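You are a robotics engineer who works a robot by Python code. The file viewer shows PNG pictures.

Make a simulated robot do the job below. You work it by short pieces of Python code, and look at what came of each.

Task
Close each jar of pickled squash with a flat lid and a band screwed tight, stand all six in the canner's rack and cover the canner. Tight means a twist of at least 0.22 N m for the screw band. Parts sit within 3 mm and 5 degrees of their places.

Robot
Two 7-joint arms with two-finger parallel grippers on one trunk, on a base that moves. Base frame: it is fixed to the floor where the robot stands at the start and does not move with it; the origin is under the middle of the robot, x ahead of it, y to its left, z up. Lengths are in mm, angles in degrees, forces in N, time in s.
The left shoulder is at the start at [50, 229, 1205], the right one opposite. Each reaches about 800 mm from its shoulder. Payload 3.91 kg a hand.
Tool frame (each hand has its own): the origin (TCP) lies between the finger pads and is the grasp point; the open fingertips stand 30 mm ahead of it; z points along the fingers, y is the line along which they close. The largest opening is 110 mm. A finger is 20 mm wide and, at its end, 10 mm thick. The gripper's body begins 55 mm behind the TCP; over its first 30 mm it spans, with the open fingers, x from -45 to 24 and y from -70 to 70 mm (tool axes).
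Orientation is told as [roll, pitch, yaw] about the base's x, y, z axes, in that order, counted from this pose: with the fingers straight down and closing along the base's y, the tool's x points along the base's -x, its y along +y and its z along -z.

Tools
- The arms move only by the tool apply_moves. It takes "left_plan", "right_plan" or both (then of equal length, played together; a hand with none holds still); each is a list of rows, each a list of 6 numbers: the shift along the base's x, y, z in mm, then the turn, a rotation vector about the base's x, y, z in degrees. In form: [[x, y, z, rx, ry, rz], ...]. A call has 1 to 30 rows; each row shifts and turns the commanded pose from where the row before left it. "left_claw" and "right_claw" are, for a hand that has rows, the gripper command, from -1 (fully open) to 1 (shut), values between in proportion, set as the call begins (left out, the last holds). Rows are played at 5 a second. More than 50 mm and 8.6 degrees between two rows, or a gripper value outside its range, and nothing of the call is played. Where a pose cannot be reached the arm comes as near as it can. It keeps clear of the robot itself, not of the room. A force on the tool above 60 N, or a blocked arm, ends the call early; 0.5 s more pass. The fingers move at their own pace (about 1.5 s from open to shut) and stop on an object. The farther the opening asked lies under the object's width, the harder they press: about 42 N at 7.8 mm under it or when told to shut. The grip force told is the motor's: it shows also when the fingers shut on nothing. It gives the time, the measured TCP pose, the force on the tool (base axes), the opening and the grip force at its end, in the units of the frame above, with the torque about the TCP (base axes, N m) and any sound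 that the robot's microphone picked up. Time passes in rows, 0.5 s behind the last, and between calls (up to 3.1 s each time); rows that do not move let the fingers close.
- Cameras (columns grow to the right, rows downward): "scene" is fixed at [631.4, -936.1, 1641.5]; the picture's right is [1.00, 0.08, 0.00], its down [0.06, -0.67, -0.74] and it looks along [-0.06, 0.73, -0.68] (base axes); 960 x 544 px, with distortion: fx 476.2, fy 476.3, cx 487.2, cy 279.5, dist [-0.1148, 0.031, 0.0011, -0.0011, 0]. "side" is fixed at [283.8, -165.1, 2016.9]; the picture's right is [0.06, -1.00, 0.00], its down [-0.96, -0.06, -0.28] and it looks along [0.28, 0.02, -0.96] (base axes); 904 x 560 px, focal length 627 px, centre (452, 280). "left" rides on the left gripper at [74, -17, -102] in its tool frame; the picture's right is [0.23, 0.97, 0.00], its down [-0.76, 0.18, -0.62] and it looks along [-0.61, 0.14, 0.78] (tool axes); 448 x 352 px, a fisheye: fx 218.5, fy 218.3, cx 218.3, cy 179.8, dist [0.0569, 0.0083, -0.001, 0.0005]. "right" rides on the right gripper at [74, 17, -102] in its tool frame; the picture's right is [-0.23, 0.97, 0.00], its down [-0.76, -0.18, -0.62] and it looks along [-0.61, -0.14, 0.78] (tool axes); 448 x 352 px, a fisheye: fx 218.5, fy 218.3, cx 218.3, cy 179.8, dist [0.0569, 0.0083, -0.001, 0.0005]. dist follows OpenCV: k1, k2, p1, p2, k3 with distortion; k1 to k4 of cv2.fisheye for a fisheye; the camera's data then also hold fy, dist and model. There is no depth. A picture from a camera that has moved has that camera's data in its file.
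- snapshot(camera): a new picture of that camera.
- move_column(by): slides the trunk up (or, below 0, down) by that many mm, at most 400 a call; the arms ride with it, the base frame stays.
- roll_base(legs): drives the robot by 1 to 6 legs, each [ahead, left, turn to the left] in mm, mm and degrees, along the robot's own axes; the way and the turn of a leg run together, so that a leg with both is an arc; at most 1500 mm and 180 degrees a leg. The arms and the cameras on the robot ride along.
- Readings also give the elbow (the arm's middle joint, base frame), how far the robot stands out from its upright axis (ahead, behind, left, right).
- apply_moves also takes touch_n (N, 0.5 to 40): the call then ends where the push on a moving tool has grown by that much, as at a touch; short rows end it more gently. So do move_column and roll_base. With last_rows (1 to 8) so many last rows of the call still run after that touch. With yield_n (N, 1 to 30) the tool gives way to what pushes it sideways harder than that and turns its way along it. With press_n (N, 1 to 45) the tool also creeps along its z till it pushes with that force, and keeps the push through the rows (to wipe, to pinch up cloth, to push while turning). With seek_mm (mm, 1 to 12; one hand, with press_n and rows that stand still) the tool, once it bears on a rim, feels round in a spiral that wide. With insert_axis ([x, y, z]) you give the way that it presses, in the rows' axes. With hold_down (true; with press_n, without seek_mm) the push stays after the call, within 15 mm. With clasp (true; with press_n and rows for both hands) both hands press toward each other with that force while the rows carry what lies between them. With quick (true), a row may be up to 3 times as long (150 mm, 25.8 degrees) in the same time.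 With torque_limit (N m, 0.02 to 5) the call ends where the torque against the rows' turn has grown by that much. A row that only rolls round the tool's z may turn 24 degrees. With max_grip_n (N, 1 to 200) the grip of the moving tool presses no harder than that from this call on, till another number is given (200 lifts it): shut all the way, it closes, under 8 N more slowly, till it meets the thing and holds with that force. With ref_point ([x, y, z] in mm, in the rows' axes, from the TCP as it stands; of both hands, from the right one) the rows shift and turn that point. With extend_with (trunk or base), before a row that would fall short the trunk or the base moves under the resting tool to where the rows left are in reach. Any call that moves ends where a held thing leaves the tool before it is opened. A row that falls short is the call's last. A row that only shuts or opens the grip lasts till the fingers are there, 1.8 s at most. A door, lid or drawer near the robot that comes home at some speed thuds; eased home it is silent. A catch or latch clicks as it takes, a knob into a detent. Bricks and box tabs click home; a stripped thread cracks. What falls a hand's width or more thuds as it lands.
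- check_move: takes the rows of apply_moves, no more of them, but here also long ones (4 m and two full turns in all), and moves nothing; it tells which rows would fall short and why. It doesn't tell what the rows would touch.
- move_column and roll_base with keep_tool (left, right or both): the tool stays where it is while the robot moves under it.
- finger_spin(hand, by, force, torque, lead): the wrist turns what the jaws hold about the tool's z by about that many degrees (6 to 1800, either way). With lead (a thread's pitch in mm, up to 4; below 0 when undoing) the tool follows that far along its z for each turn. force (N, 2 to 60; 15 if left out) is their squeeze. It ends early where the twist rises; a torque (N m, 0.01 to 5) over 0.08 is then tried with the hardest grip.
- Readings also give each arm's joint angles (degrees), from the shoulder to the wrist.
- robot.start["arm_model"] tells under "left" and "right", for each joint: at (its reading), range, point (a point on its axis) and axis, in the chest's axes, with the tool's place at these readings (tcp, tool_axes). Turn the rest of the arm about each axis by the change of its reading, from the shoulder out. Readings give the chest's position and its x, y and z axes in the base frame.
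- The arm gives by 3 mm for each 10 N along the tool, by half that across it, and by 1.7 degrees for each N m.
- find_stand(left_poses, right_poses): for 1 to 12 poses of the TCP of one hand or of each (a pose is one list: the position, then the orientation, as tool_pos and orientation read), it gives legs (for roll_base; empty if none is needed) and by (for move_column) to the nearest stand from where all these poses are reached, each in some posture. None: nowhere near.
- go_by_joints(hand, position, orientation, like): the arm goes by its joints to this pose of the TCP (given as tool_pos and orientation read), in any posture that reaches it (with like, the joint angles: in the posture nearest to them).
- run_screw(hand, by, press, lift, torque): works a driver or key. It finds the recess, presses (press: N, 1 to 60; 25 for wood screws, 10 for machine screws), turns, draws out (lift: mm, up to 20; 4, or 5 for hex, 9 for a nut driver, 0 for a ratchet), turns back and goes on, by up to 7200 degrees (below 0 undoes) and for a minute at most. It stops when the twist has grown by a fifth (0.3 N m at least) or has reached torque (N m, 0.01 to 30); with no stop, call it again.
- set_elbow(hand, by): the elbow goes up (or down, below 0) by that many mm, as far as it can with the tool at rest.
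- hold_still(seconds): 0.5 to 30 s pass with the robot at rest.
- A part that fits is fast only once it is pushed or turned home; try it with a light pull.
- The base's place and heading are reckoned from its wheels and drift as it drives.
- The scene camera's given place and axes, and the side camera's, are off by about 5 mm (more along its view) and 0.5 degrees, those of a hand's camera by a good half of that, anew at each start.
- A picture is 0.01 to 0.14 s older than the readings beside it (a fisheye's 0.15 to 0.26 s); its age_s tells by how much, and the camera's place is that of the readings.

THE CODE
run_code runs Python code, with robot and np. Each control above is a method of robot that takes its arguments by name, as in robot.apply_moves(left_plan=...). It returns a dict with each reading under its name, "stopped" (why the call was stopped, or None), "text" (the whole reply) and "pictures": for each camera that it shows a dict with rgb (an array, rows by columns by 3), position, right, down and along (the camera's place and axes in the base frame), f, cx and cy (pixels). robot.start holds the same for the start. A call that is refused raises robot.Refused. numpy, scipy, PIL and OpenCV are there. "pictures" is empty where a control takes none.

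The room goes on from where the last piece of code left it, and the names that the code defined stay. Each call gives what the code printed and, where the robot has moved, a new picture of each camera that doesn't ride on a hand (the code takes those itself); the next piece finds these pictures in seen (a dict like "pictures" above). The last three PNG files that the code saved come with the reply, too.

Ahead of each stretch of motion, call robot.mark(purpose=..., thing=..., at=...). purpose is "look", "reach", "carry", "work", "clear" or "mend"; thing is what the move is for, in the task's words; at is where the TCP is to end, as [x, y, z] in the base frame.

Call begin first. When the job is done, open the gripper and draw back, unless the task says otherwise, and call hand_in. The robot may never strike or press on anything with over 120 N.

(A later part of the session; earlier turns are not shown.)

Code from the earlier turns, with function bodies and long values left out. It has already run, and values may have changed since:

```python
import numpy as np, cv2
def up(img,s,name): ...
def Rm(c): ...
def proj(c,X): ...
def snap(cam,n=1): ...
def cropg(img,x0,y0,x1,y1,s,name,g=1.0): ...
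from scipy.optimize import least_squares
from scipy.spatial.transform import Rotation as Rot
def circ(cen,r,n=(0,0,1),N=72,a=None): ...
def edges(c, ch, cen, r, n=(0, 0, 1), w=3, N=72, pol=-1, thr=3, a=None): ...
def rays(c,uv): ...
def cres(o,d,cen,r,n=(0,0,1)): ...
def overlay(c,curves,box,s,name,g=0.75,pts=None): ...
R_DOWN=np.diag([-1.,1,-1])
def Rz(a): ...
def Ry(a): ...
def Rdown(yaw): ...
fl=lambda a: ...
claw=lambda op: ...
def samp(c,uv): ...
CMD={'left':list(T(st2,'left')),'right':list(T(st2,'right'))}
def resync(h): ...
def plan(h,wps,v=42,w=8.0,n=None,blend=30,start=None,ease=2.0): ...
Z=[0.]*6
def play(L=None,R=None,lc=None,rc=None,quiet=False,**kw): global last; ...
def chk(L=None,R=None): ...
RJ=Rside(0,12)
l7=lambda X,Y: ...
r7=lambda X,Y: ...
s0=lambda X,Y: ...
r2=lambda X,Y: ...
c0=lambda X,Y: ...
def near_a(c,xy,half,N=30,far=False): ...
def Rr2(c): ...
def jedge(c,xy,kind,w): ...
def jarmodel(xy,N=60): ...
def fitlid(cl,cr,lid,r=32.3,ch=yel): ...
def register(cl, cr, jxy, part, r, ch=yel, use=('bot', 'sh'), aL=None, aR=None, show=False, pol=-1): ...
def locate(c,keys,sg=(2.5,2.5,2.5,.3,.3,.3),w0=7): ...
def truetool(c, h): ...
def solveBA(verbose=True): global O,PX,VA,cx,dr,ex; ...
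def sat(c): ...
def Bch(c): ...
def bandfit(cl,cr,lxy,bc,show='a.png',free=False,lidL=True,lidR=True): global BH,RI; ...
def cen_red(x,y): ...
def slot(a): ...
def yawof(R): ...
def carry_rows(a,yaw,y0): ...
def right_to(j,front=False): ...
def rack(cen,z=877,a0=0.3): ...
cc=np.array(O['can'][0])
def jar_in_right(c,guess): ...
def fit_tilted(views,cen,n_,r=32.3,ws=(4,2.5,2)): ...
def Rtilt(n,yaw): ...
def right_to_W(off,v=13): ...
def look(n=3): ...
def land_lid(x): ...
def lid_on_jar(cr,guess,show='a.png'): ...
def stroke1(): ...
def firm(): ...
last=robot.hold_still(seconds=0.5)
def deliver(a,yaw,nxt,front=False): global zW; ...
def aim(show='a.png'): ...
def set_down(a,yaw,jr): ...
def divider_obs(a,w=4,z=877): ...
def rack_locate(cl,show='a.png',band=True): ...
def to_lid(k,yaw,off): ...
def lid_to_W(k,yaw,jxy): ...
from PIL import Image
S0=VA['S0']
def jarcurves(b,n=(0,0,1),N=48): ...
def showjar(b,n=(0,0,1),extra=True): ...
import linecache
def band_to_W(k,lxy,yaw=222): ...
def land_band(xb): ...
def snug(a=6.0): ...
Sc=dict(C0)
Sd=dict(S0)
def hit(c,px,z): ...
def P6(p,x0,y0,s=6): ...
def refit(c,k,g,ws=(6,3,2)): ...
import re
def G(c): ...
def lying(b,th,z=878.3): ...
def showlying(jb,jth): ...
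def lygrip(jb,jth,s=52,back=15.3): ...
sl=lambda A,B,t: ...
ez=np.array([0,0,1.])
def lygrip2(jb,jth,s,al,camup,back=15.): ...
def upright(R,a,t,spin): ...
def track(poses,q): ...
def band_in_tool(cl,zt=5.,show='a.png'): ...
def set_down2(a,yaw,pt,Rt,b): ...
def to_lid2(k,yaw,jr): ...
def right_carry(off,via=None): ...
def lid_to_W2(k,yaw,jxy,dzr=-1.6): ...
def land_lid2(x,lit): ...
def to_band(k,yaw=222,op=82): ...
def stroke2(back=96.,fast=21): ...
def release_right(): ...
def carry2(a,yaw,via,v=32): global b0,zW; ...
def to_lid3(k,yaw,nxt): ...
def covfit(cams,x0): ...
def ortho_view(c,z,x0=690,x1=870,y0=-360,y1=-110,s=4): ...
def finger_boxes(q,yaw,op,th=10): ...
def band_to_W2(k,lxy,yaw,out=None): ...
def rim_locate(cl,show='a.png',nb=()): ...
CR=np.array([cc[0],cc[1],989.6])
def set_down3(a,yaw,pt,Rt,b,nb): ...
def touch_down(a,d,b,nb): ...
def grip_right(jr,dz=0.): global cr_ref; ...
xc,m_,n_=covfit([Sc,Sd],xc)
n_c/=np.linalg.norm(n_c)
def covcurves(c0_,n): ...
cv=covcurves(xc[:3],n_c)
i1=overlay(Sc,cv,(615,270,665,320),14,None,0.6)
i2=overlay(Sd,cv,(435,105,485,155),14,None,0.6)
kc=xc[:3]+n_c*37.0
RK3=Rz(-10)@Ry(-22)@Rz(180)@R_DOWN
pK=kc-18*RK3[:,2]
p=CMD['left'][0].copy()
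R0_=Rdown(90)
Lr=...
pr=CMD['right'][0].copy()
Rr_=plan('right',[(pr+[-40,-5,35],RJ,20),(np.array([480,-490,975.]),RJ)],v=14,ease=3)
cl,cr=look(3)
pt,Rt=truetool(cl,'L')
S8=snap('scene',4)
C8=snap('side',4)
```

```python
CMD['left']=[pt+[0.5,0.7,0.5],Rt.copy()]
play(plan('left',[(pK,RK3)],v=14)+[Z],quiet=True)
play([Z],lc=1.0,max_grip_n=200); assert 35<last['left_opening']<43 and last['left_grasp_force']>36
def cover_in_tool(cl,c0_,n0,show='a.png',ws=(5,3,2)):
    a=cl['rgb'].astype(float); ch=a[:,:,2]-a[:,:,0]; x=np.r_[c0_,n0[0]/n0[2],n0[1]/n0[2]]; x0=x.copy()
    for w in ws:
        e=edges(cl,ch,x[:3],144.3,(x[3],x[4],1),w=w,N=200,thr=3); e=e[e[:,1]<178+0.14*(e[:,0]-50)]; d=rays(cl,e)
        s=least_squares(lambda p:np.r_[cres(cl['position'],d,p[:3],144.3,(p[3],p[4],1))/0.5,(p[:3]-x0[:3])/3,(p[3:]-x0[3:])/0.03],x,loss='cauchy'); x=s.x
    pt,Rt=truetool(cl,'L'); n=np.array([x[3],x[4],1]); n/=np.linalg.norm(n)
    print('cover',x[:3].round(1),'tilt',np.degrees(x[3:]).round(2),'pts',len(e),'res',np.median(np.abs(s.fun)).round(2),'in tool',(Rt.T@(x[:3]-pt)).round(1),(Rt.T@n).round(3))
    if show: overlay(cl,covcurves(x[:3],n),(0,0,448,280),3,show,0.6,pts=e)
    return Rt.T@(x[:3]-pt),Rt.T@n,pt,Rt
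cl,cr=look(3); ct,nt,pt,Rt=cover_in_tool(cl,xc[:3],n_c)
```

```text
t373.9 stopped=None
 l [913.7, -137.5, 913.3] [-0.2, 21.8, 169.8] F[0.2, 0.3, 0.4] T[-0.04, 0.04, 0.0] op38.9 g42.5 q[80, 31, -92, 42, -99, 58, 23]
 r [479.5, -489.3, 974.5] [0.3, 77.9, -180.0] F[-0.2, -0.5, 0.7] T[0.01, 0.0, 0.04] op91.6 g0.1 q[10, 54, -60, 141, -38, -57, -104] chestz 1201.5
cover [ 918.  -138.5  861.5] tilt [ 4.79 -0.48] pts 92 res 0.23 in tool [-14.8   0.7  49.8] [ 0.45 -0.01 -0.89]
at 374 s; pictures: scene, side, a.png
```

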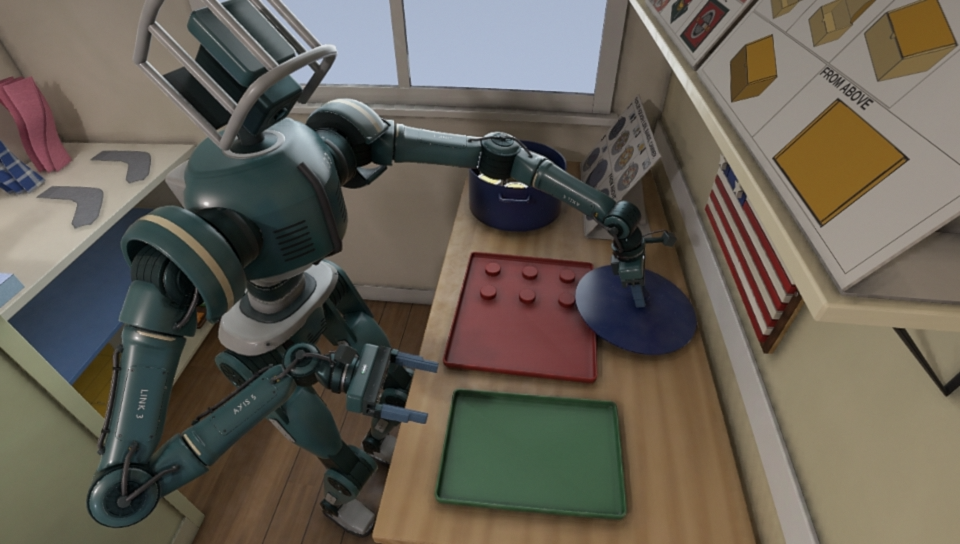

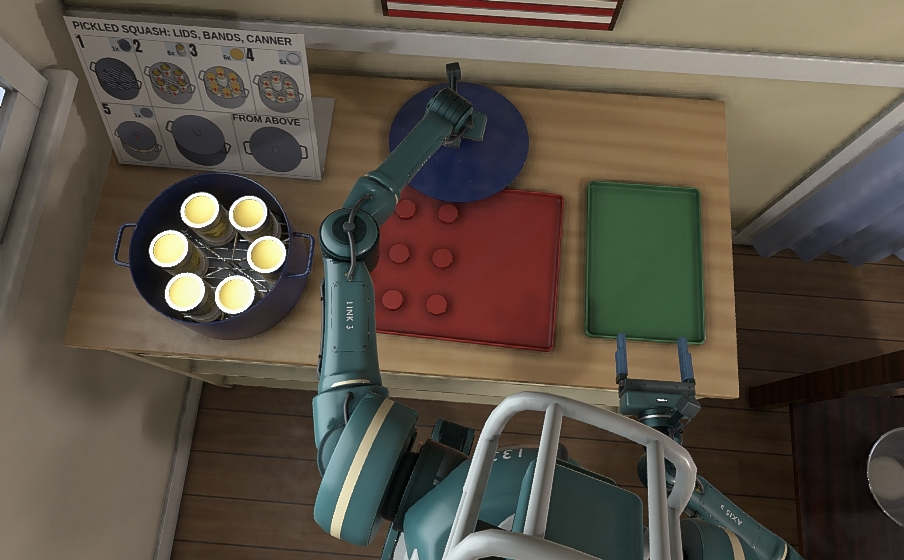

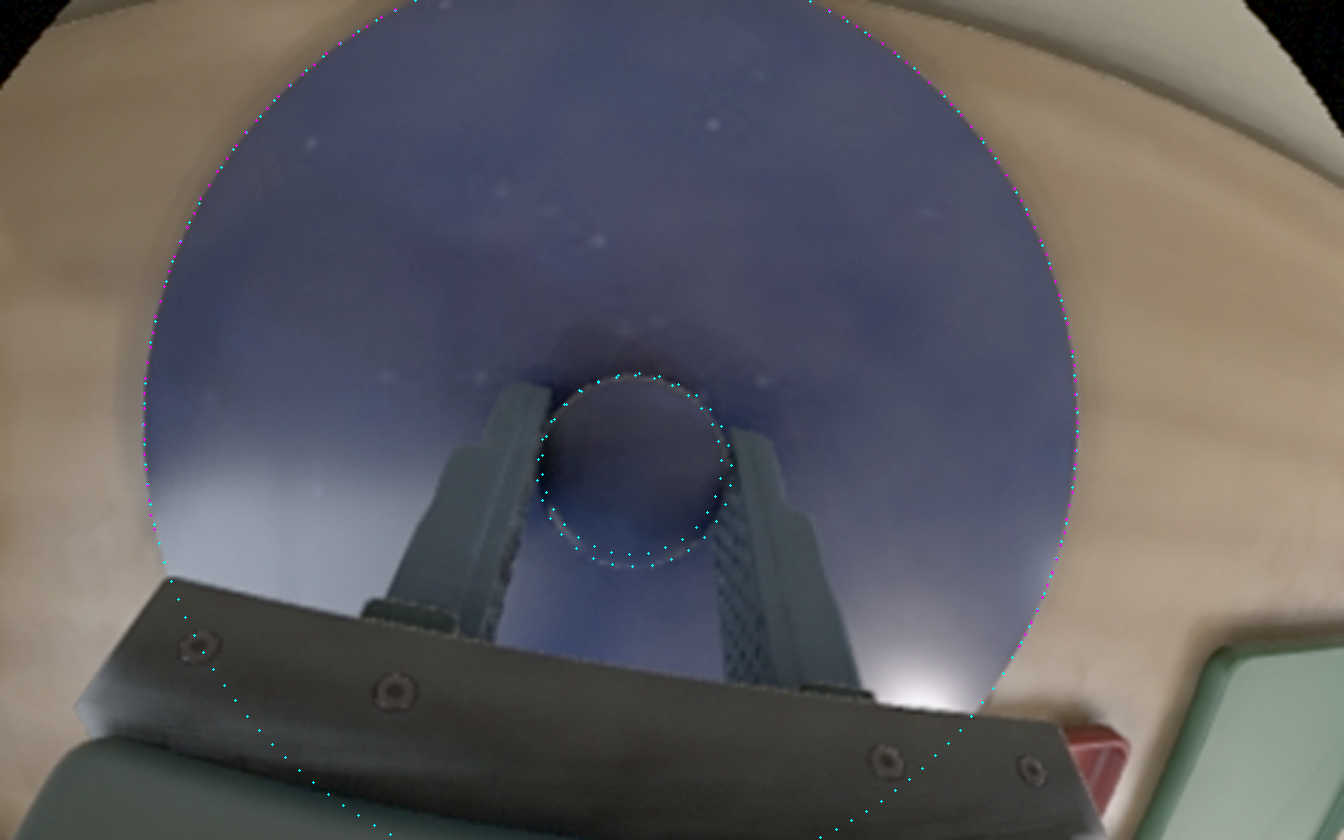

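```python
CMD['left']=[pt.copy(),Rt.copy()]
nw=Rt@nt; nw=(nw+n_c)/np.linalg.norm(nw+n_c); nt_=Rt.T@nw
ax=np.cross(nw,ez); lev=lambda t:Rot.from_rotvec(ax/np.linalg.norm(ax)*np.arcsin(np.linalg.norm(ax))*t).as_matrix()
Rg0=Rt.copy(); C0w=pt+Rt@ct
def cpose(C,t,psi,bl=20):
    R=Rz(psi)@lev(t)@Rg0; return (np.array(C,float)-R@ct,R,bl)
wp=[cpose(C0w+[-3,0,24],.5,0,12),cpose([850,-125,940],1,4,40),cpose([745,-55,1022],1,14,50),cpose([640,200,1028],1,38,40),cpose([cc[0],cc[1],1018],1,45)]
Lr=plan('left',wp,v=27,w=5,ease=5); print(len(Lr)); assert len(Lr)<=30 and chk(Lr) and chk(Lr[:29]+[fl(np.array(Lr[29:]+[Z]).sum(0)+[0,0,-28,0,0,0])])
robot.mark(purpose='carry',thing="canner's cover onto the canner",at=fl(cpose([cc[0],cc[1],992],1,45)[0]))
play((Lr+[Z,Z])[:30])
snap('left',1); cl,cr=look(3); pt,Rt=truetool(cl,'L')
ct2,nt2,pt,Rt=cover_in_tool(cl,pt+Rt@ct,Rt@nt)
S9=snap('scene',4); C9=snap('side',4); Sc['rgb']=S9['rgb']; Sd['rgb']=C9['rgb']
Cw=pt+Rt@ct2; cv=[circ(Cw,144.3,Rt@nt2,N=120)]
i1=overlay(Sc,cv+[circ(CR,139.9,N=60)],(455,115,580,240),7,None,0.6); i2=overlay(Sd,cv+[circ(CR,139.9,N=60)],(95,145,314,364),4,None,0.6); Image.fromarray(np.hstack([i1,i2[:875]])).save('b.png')
```

```text
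27
t380.0 stopped=None
 l [607.9, 272.9, 1068.2] [-0.5, 26.5, -145.0] F[0.2, 0.0, -4.4] T[-0.04, 0.0, -0.02] op38.9 g41.9 q[99, 117, -89, 111, -110, 82, 46]
 r [479.7, -489.0, 974.5] [0.4, 77.9, -179.9] F[0.7, -0.6, 0.0] T[0.03, 0.01, 0.05] op91.6 g0.0 q[10, 53, -60, 140, -39, -56, -103] chestz 1204.2
cover [ 614.2  279.4 1016.6] tilt [-0.64  0.93] pts 91 res 0.25 in tool [-15.   -1.5  49.8] [ 0.45 -0.03 -0.9 ]
at 380 s; pictures: scene, side, a.png, b.png
```

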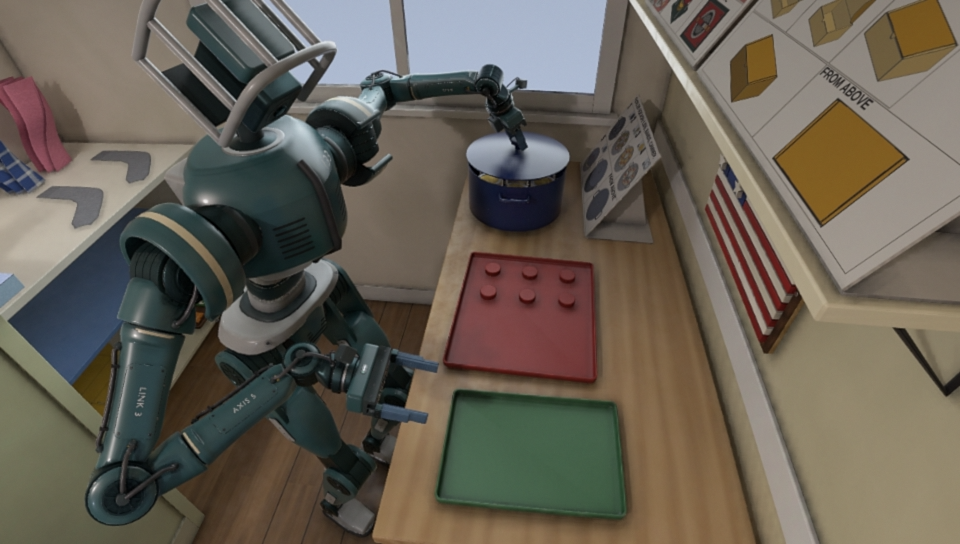

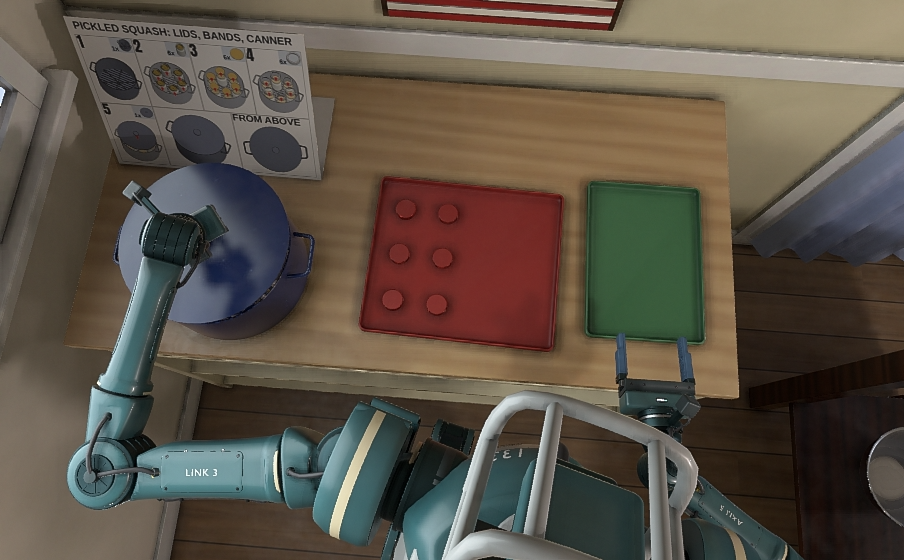

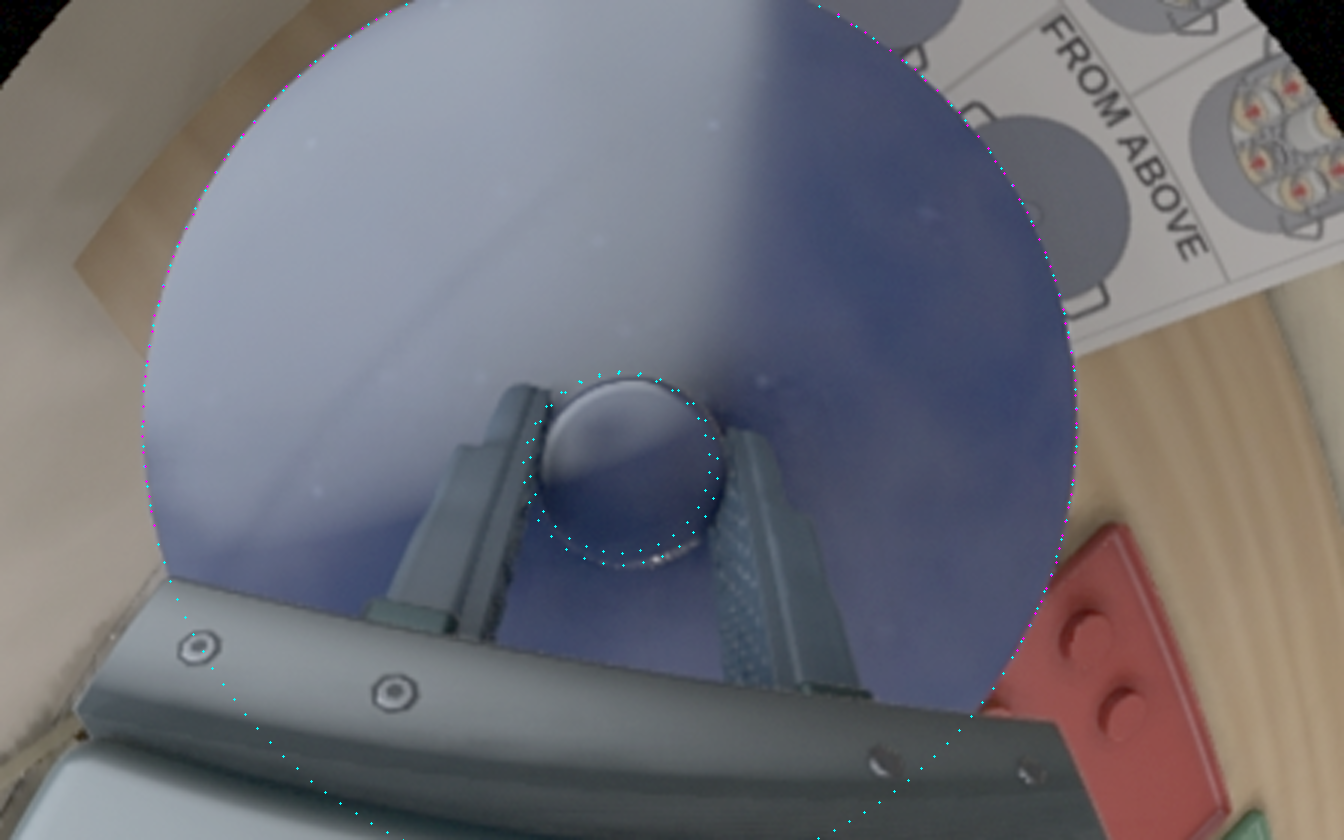

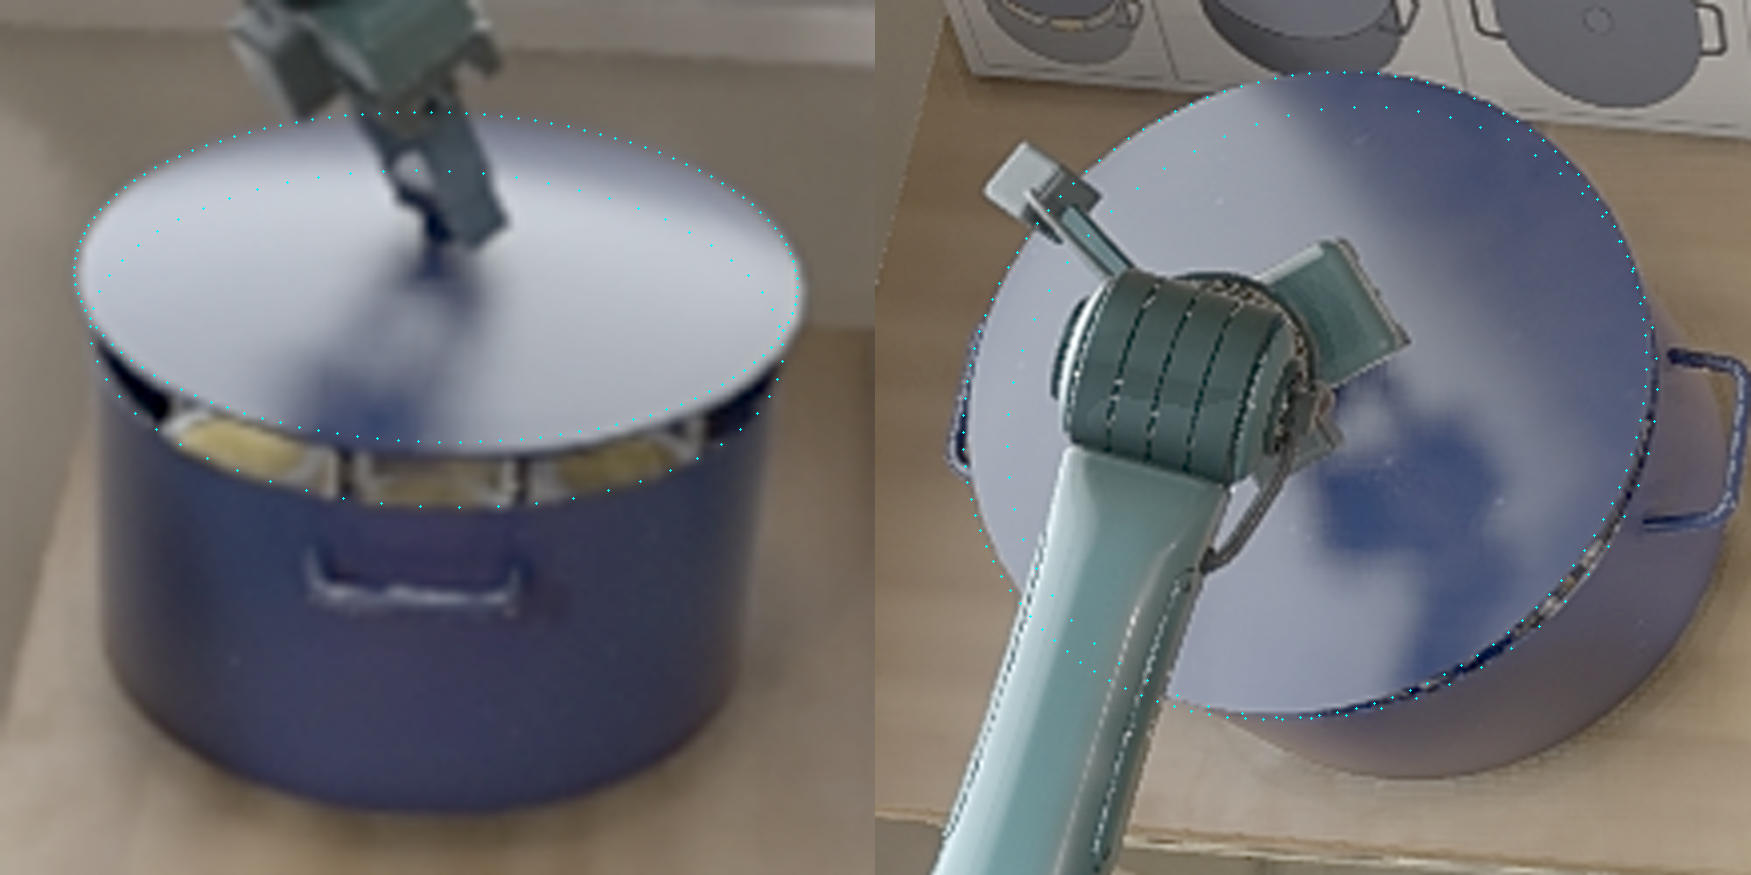

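```python
print('from hand',pt+Rt@ct,np.degrees((Rt@nt_)[:2]),'cc',cc)
def covfit2(cams,x0,fixz=None,show=None):
    x=np.array(x0,float); x0=x.copy()
    for w in (3,2,2):
        ob=[]
        for c in cams:
            a=c['rgb'].astype(float); ch=(a[:,:,2]-a[:,:,0])
            e=edges(c,ch,x[:3],144.3,(x[3],x[4],1),w=w,N=200,thr=2.5)
            c0_=proj(c,x[:3])[0]; n=e[:,:2]-c0_; n/=np.linalg.norm(n,axis=1)[:,None]
            o=samp(c,e[:,:2]+2.5*n); i=samp(c,e[:,:2]-2.5*n); e=e[(o[:,0]>o[:,2]+2)&(i[:,2]>i[:,1]+3)&(i[:,2]>i[:,0]+5)]
            ob.append((c,rays(c,e),e))
        s=least_squares(lambda p:np.r_[np.concatenate([cres(c['position'],d,p[:3],144.3,(p[3],p[4],1))/(1.5 if c is Sc else 0.6) for c,d,e in ob]),(p[3:]-x0[3:])/0.008,(p[2]-x0[2])/1.0],x,loss='cauchy'); x=s.x
    print(x[:3].round(1),np.degrees(x[3:]).round(2),np.median(np.abs(s.fun)).round(2),[len(o[2]) for o in ob])
    if show:
        cv=[circ(x[:3],144.3,(x[3],x[4],1),N=80)]
        i1=overlay(Sc,cv,(455,115,580,240),7,None,0.6,pts=ob[0][2]); i2=overlay(Sd,cv,(95,145,314,364),4,None,0.6,pts=ob[1][2]); Image.fromarray(np.hstack([i1,i2[:875]])).save(show)
    return x
Cw=pt+Rt@ct; nw=Rt@nt_
xh=covfit2([Sc,Sd],[Cw[0],Cw[1],Cw[2]-2.3,nw[0],nw[1]],show='a.png')
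# canner body: rim fit in the side camera from the last open view
Sd8=dict(S0); Sd8['rgb']=C8['rgb']; a=Sd8['rgb'].astype(float); e=edges(Sd8,a[:,:,2]-a[:,:,0],CR,139.9,w=2.5,N=200,thr=2.5)
c0_=proj(Sd8,CR)[0]; n=e[:,:2]-c0_; n/=np.linalg.norm(n,axis=1)[:,None]; o=samp(Sd8,e[:,:2]+2.5*n); e=e[o[:,0]>o[:,2]+8]; d=rays(Sd8,e)
for zz in (987,989.6):
    s=least_squares(lambda p:cres(Sd8['position'],d,[p[0],p[1],zz],p[2]),[*CR[:2],139.9],loss='cauchy',f_scale=0.5); print(zz,s.x,len(e))
```

```text
from hand [ 615.57  277.73 1016.63] [-0.22  0.13] cc [615.75 277.8  986.96]
[ 616.5  278.6 1013.7] [-0.14 -0.29] 0.62 [160, 107]
987 [615.81 277.71 140.23] 133
989.6 [614.98 276.6  139.88] 133
at 380 s; pictures: a.png
```

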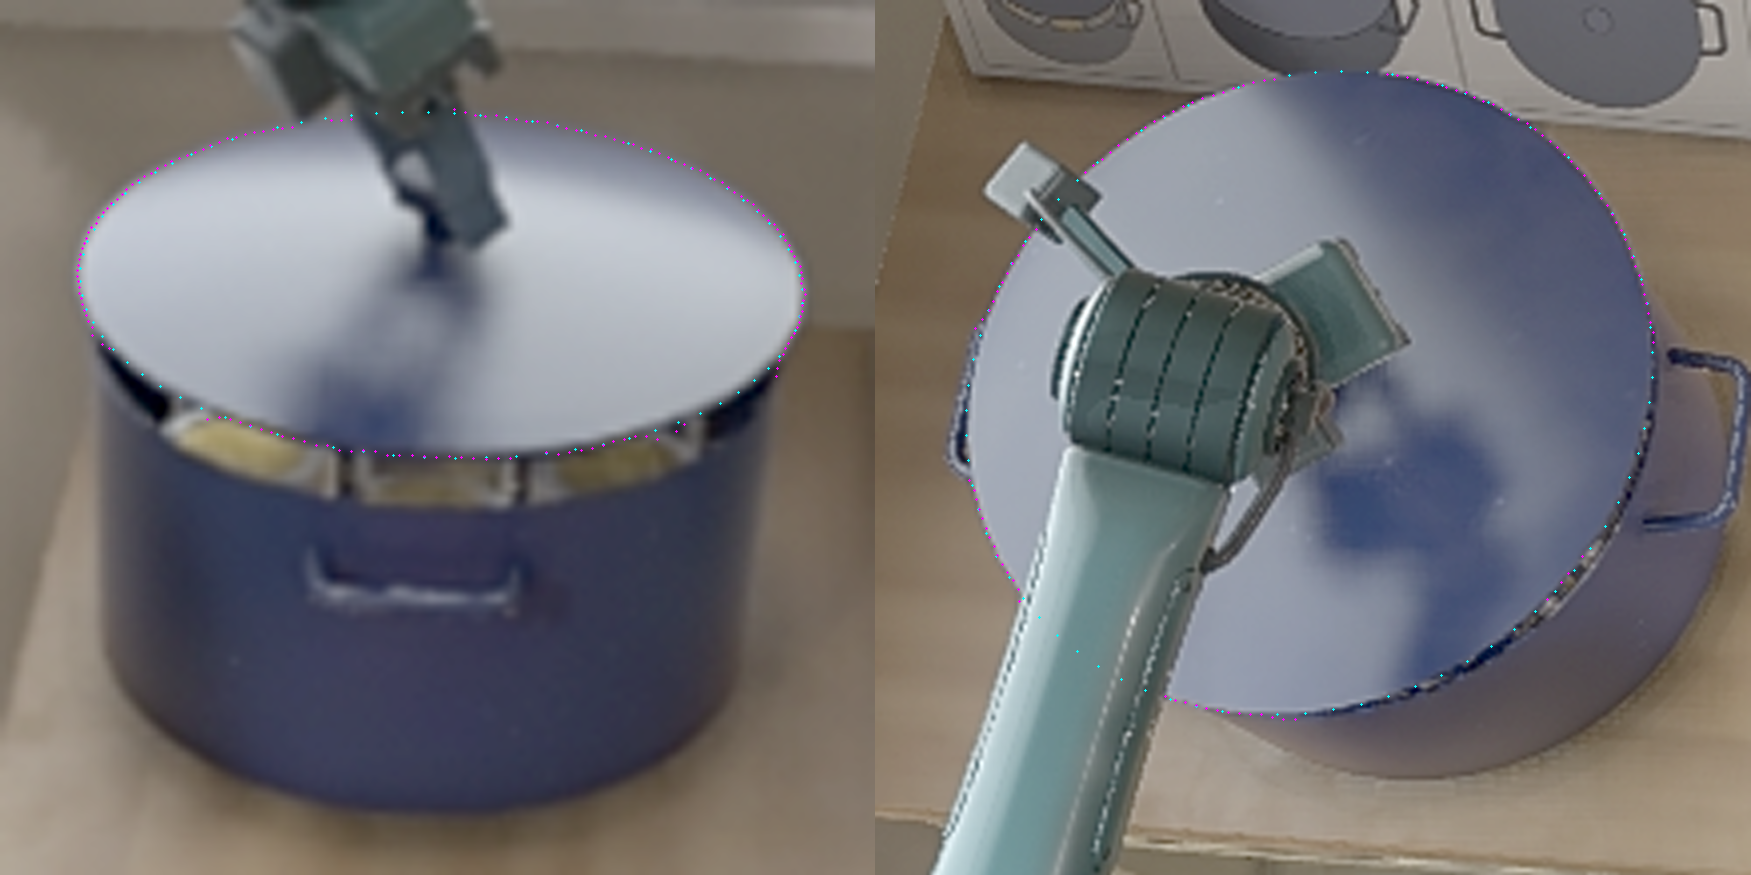

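```python
z0=last['left_tool_pos'][2]
play([[-0.1,0,-3,0,0,0],[0,0,-4.5,0,0,0],[0,0,-4.5,0,0,0]]+[[0,0,-2.2,0,0,0]]*9+[[0,0,-0.5,0,0,0],Z],touch_n=3,last_rows=2)
print('travel',z0-last['left_tool_pos'][2])
cl,cr=look(3); pt,Rt=truetool(cl,'L'); print('from hand',pt+Rt@ct,np.degrees((Rt@nt_)[:2]))
S9=snap('scene',4); C9=snap('side',4); Sc['rgb']=S9['rgb']; Sd['rgb']=C9['rgb']
Cw=pt+Rt@ct; nw=Rt@nt_
xh=covfit2([Sc,Sd],[Cw[0],Cw[1],Cw[2]-2.5,nw[0],nw[1]],show='a.png')
```

```text
t383.2 stopped=None
 l [610.5, 271.3, 1043.7] [-0.8, 26.4, -145.2] F[0.0, 0.0, -2.3] T[0.0, -0.02, 0.0] op38.9 g42.1 q[98, 118, -92, 111, -112, 78, 47]
 r [479.7, -489.1, 974.5] [0.3, 77.9, -179.9] F[-0.2, -0.2, -0.2] T[-0.03, -0.03, 0.0] op91.6 g0.0 q[10, 54, -60, 141, -38, -56, -104] chestz 1202.9
  ! a touch in row 11; it went on from row 13
travel 24.5
from hand [616.68 276.68 992.43] [-0.   -0.07]
[616.8 278.6 989.9] [0.13 0.01] 0.43 [121, 127]
at 383 s; pictures: scene, side, a.png
```

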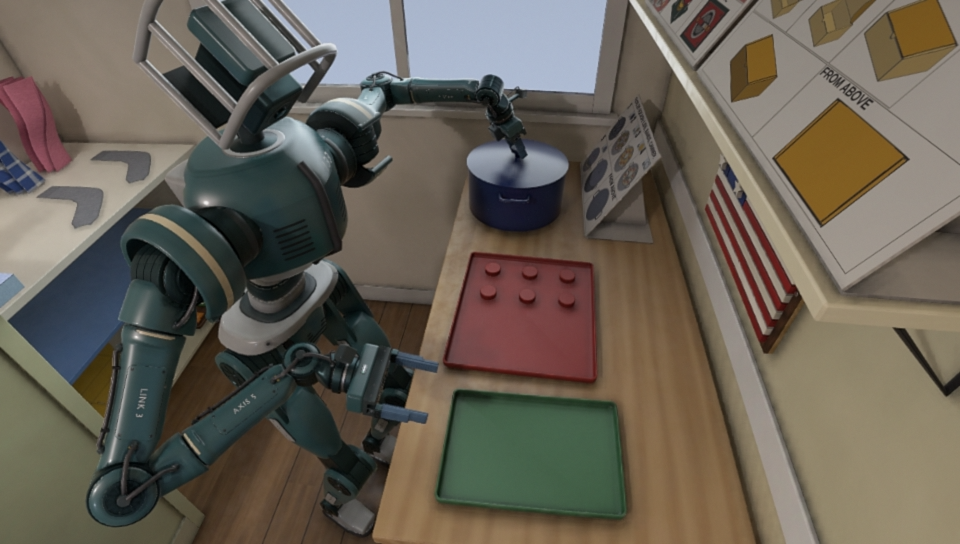

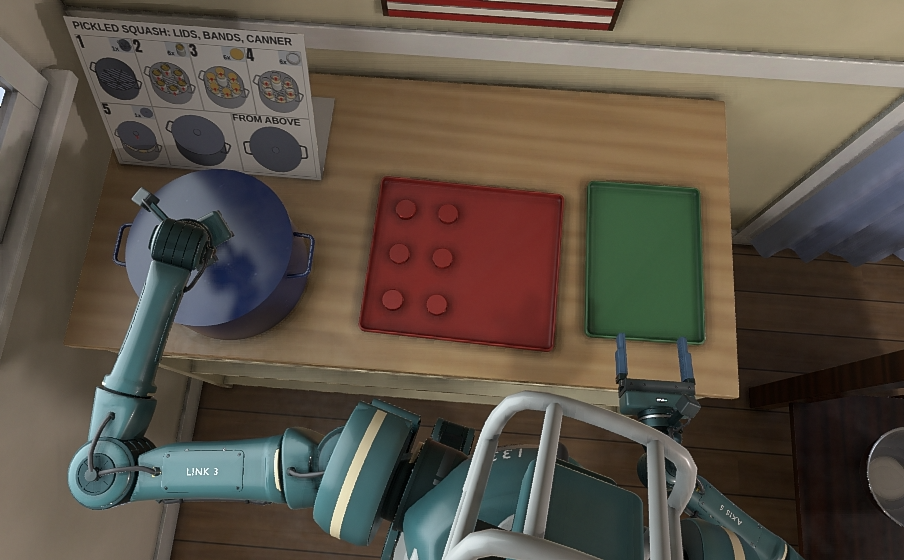

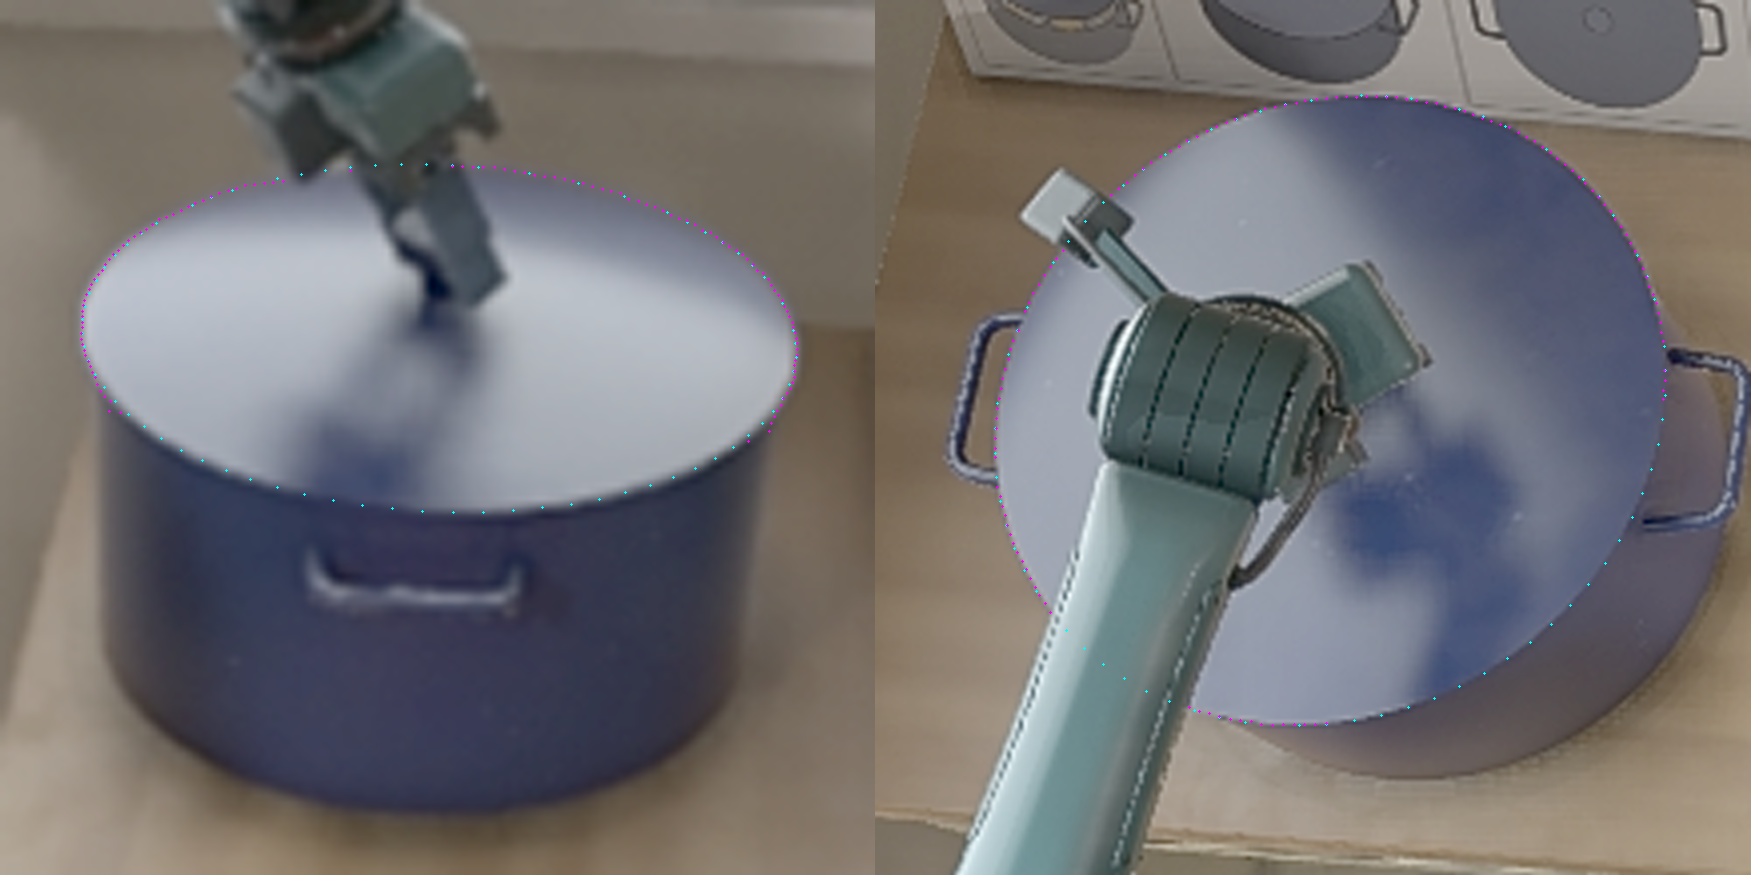

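```python
robot.mark(purpose='work',thing="canner's cover, pressed home",at=last['left_tool_pos'])
z0=last['left_tool_pos'][2]
play([[-0.2,0,-1.3,0,0,0]]*3+[Z,Z]); print('sank',z0-last['left_tool_pos'][2])
S9=snap('scene',4); C9=snap('side',4); Sc['rgb']=S9['rgb']; Sd['rgb']=C9['rgb']
xh=covfit2([Sc,Sd],xh)
```

```text
t384.3 stopped=None
 l [610.0, 272.7, 1044.2] [-0.8, 26.7, -145.1] F[1.8, 2.2, 6.2] T[0.02, 0.11, -0.01] op38.8 g41.7 q[98, 118, -92, 112, -112, 78, 48]
 r [479.4, -489.5, 974.2] [0.1, 77.9, 179.9] F[0.0, -1.3, 0.2] T[-0.01, -0.05, -0.02] op91.6 g0.0 q[10, 54, -60, 141, -39, -56, -104] chestz 1203.0
sank -0.5
[616.3 277.8 989.9] [ 0.1  -0.04] 0.35 [118, 127]
at 384 s; pictures: scene, side
```

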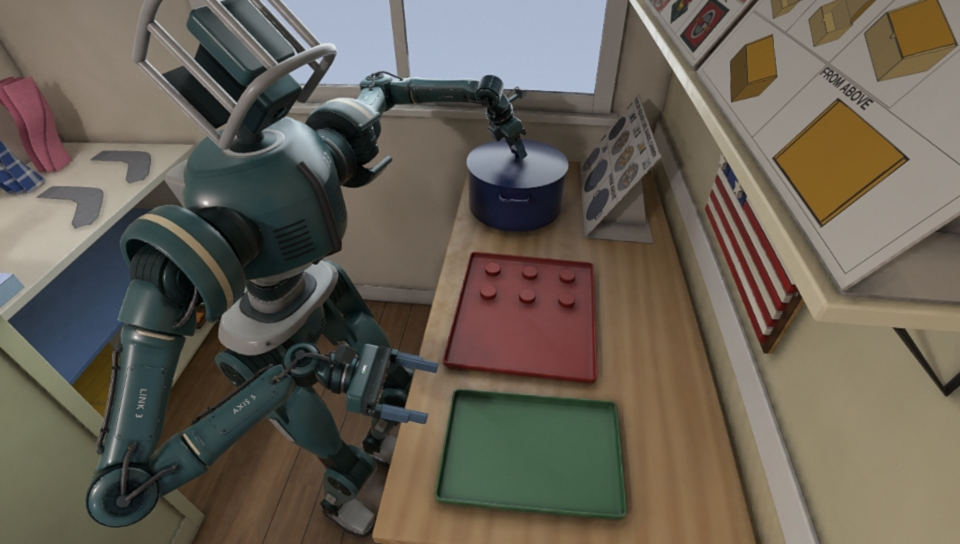

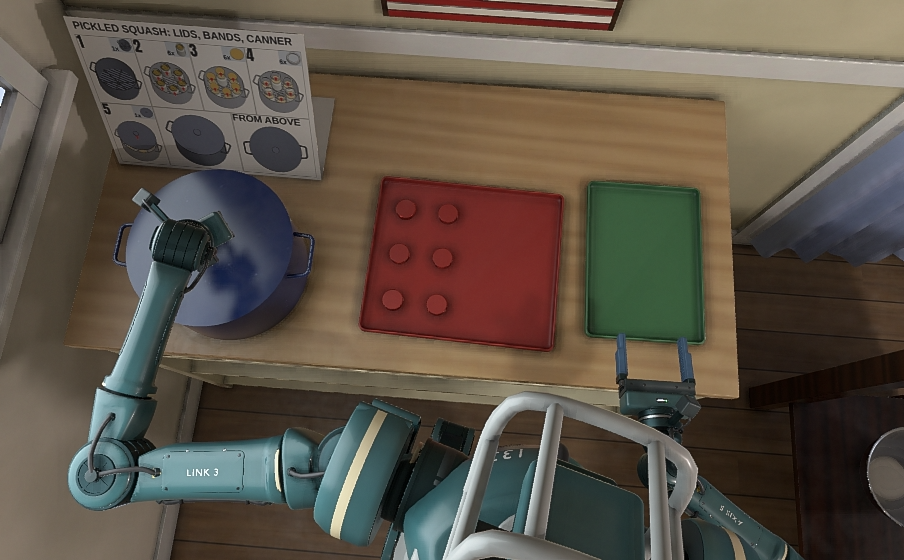

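```python
resync('left'); p,R_=CMD['left'][0].copy(),CMD['left'][1].copy()
end=np.array([590,60,1130.])
Lr=[Z,Z,Z]+plan('left',[(p-55*R_[:,2]+[0,0,10],R_,22),(end,Rz(-25)@R_)],v=28,ease=3)+[Z]
assert chk(Lr)
robot.mark(purpose='clear',thing="canner's cover",at=fl(end))
play(Lr,lc=claw(90))
S9=snap('scene',4); C9=snap('side',4); Sc['rgb']=S9['rgb']; Sd['rgb']=C9['rgb']
xh=covfit2([Sc,Sd],xh,show='a.png')
# anything else moved? difference with the start pictures
def diffim(a,b):
    a=cv2.GaussianBlur(a.astype(np.float32),(0,0),1); b=cv2.GaussianBlur(b.astype(np.float32),(0,0),1); b*=np.median(a.reshape(-1,3),0)/np.median(b.reshape(-1,3),0)
    return np.clip(np.abs(a-b).mean(2)*5,0,255).astype(np.uint8)
im=np.vstack([S0['rgb'][0:400,40:760],C9['rgb'][0:400,40:760],np.dstack([diffim(S0['rgb'],C9['rgb'])[0:400,40:760]]*3)]); up(im,1.4,'b.png')
```

```text
t389.2 stopped=None
 l [588.3, 58.6, 1124.8] [-0.7, 26.5, -170.0] F[0.6, -0.3, 0.3] T[-0.03, 0.0, -0.02] op90.0 g0.1 q[98, 103, -74, 137, -97, 95, 59]
 r [479.5, -489.3, 974.5] [0.2, 77.9, -179.9] F[0.1, 0.3, -0.1] T[-0.01, 0.02, -0.02] op91.6 g0.0 q[10, 54, -60, 141, -38, -57, -104] chestz 1199.5
[616.6 277.7 989.2] [ 0.02 -0.3 ] 0.33 [115, 110]
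at 389 s; pictures: scene, side, a.png, b.png
```

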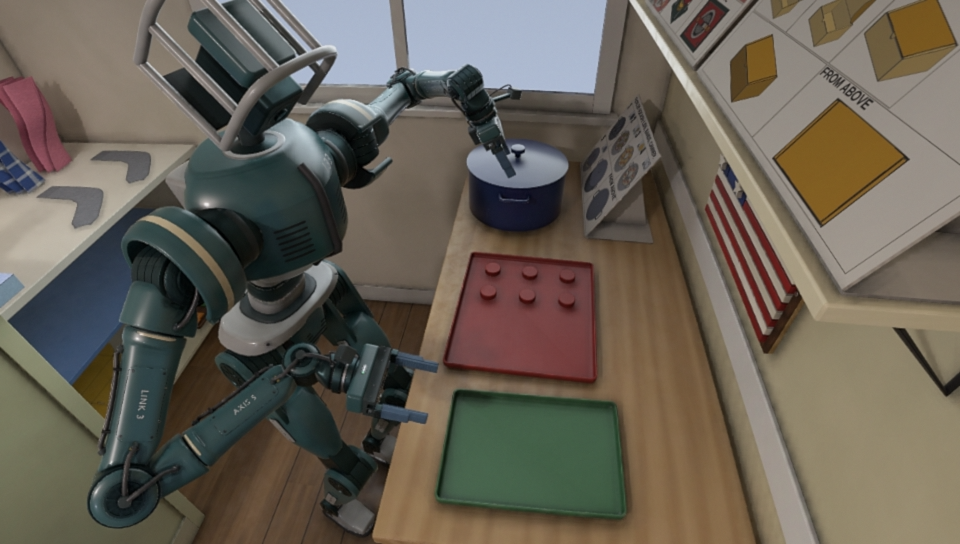

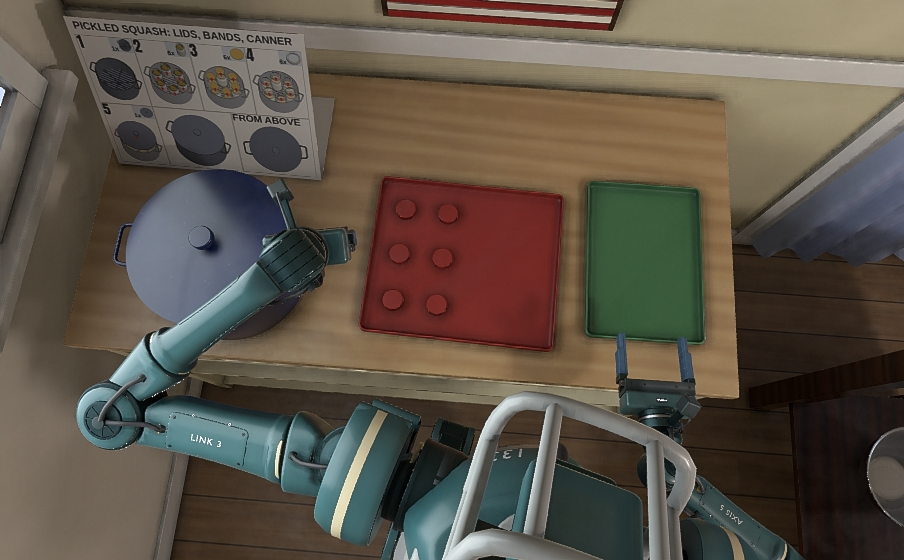

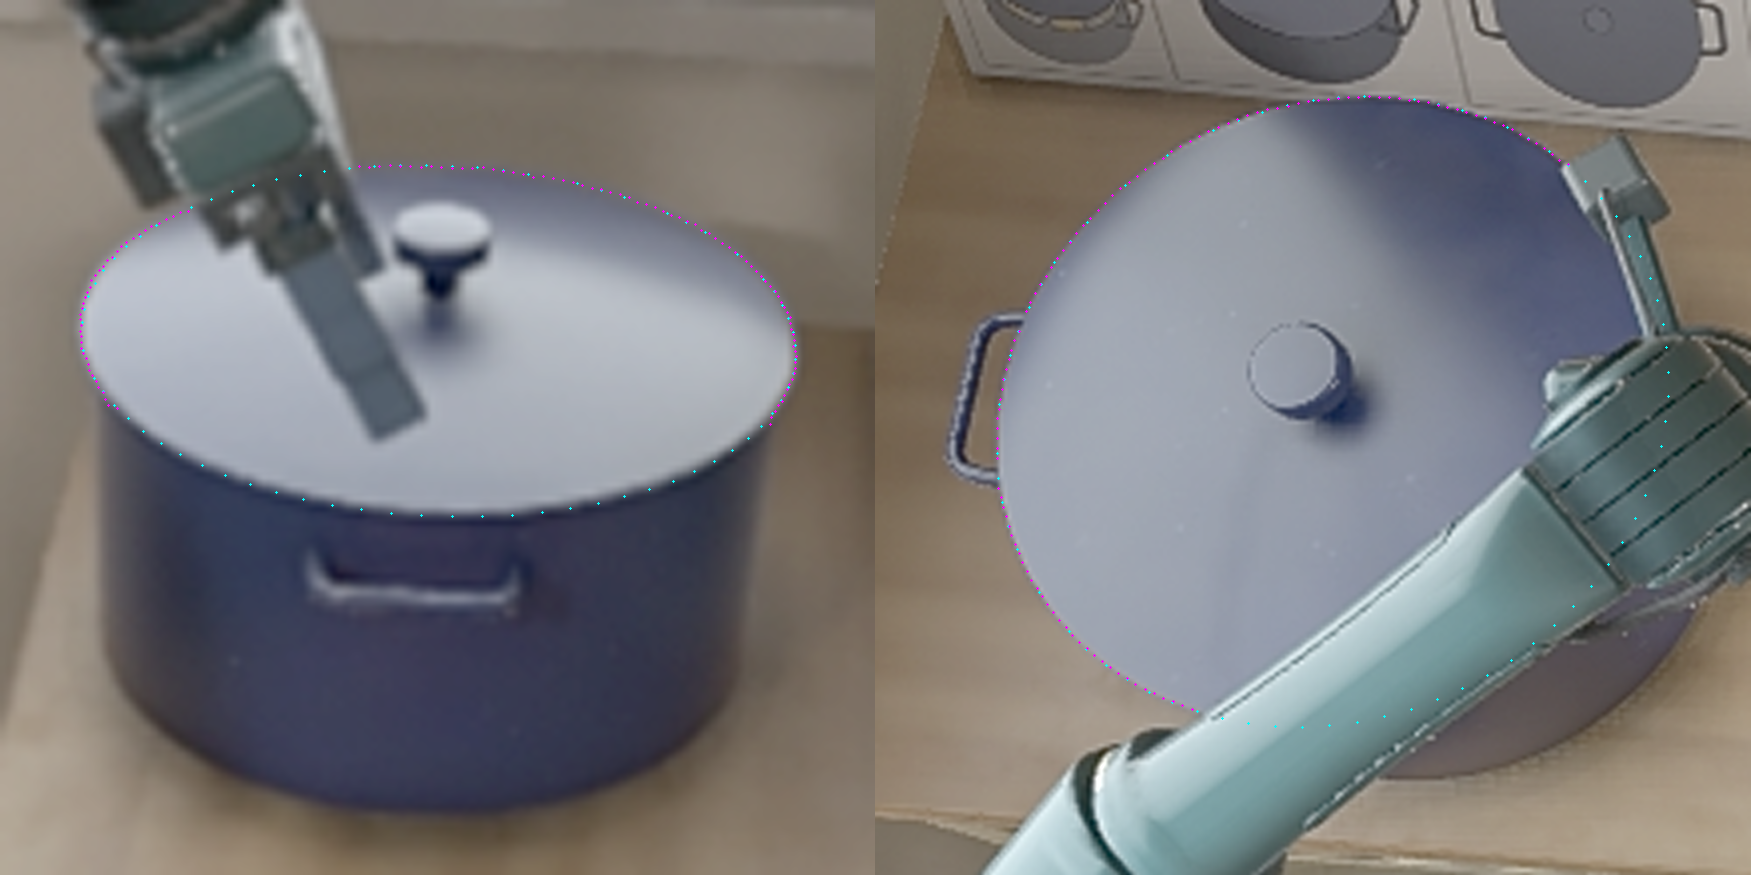

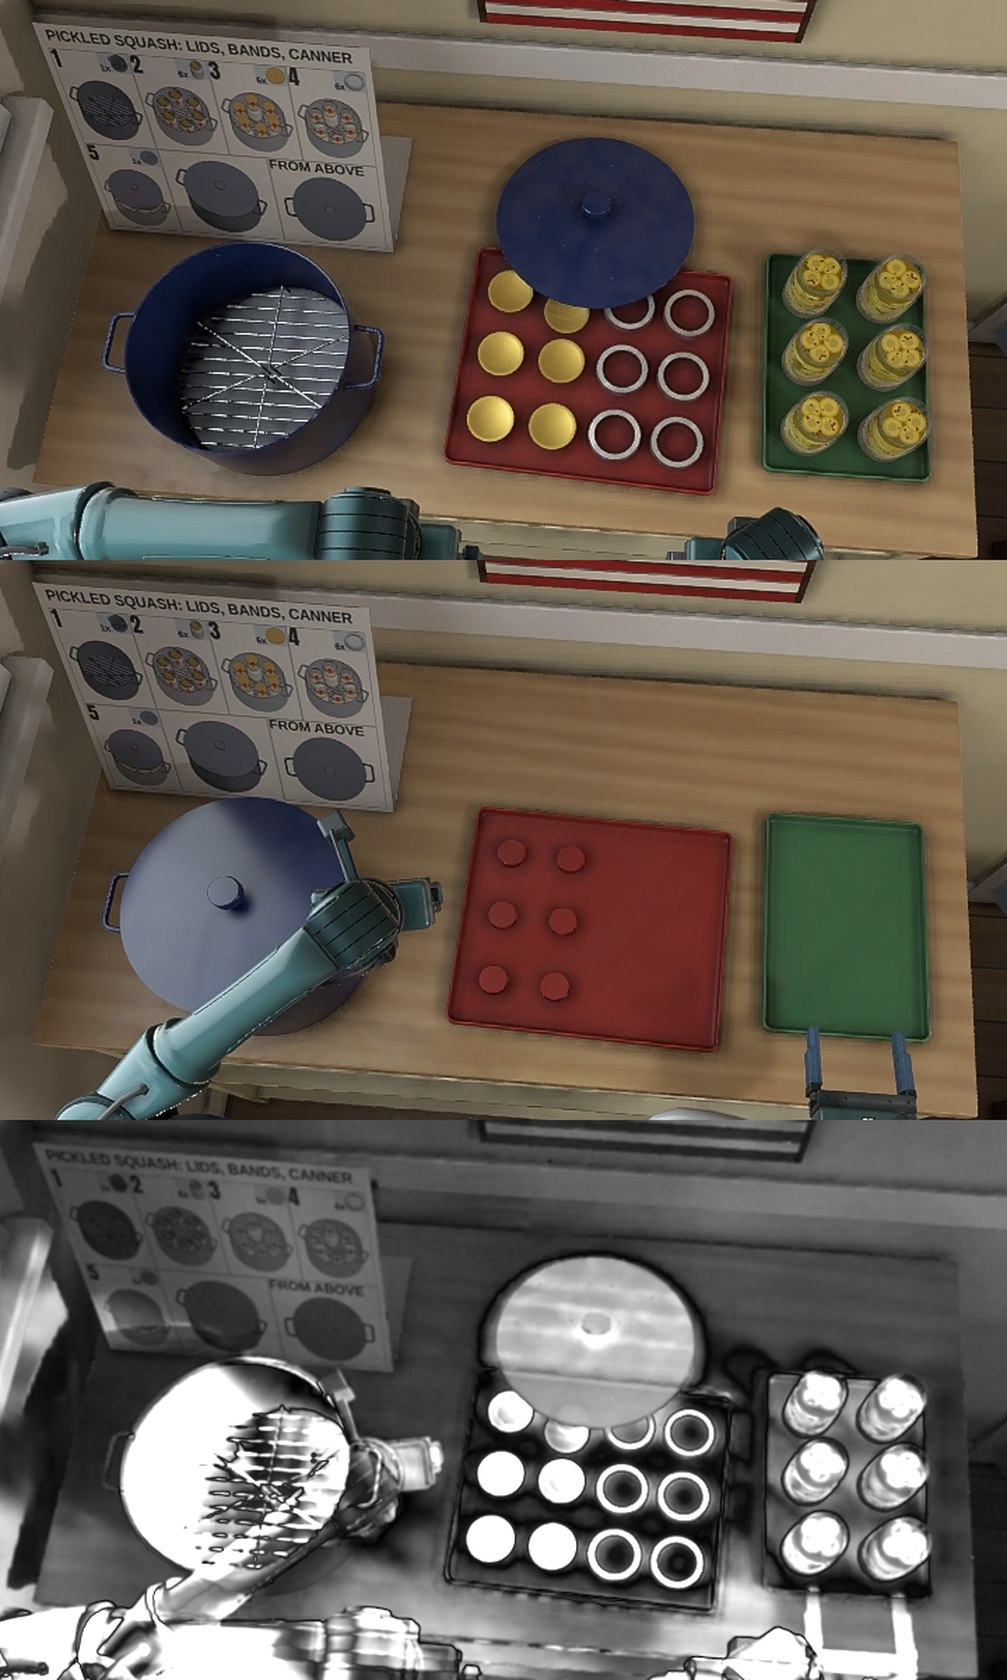

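Request:
hand_in()

```text
Handed in.
```

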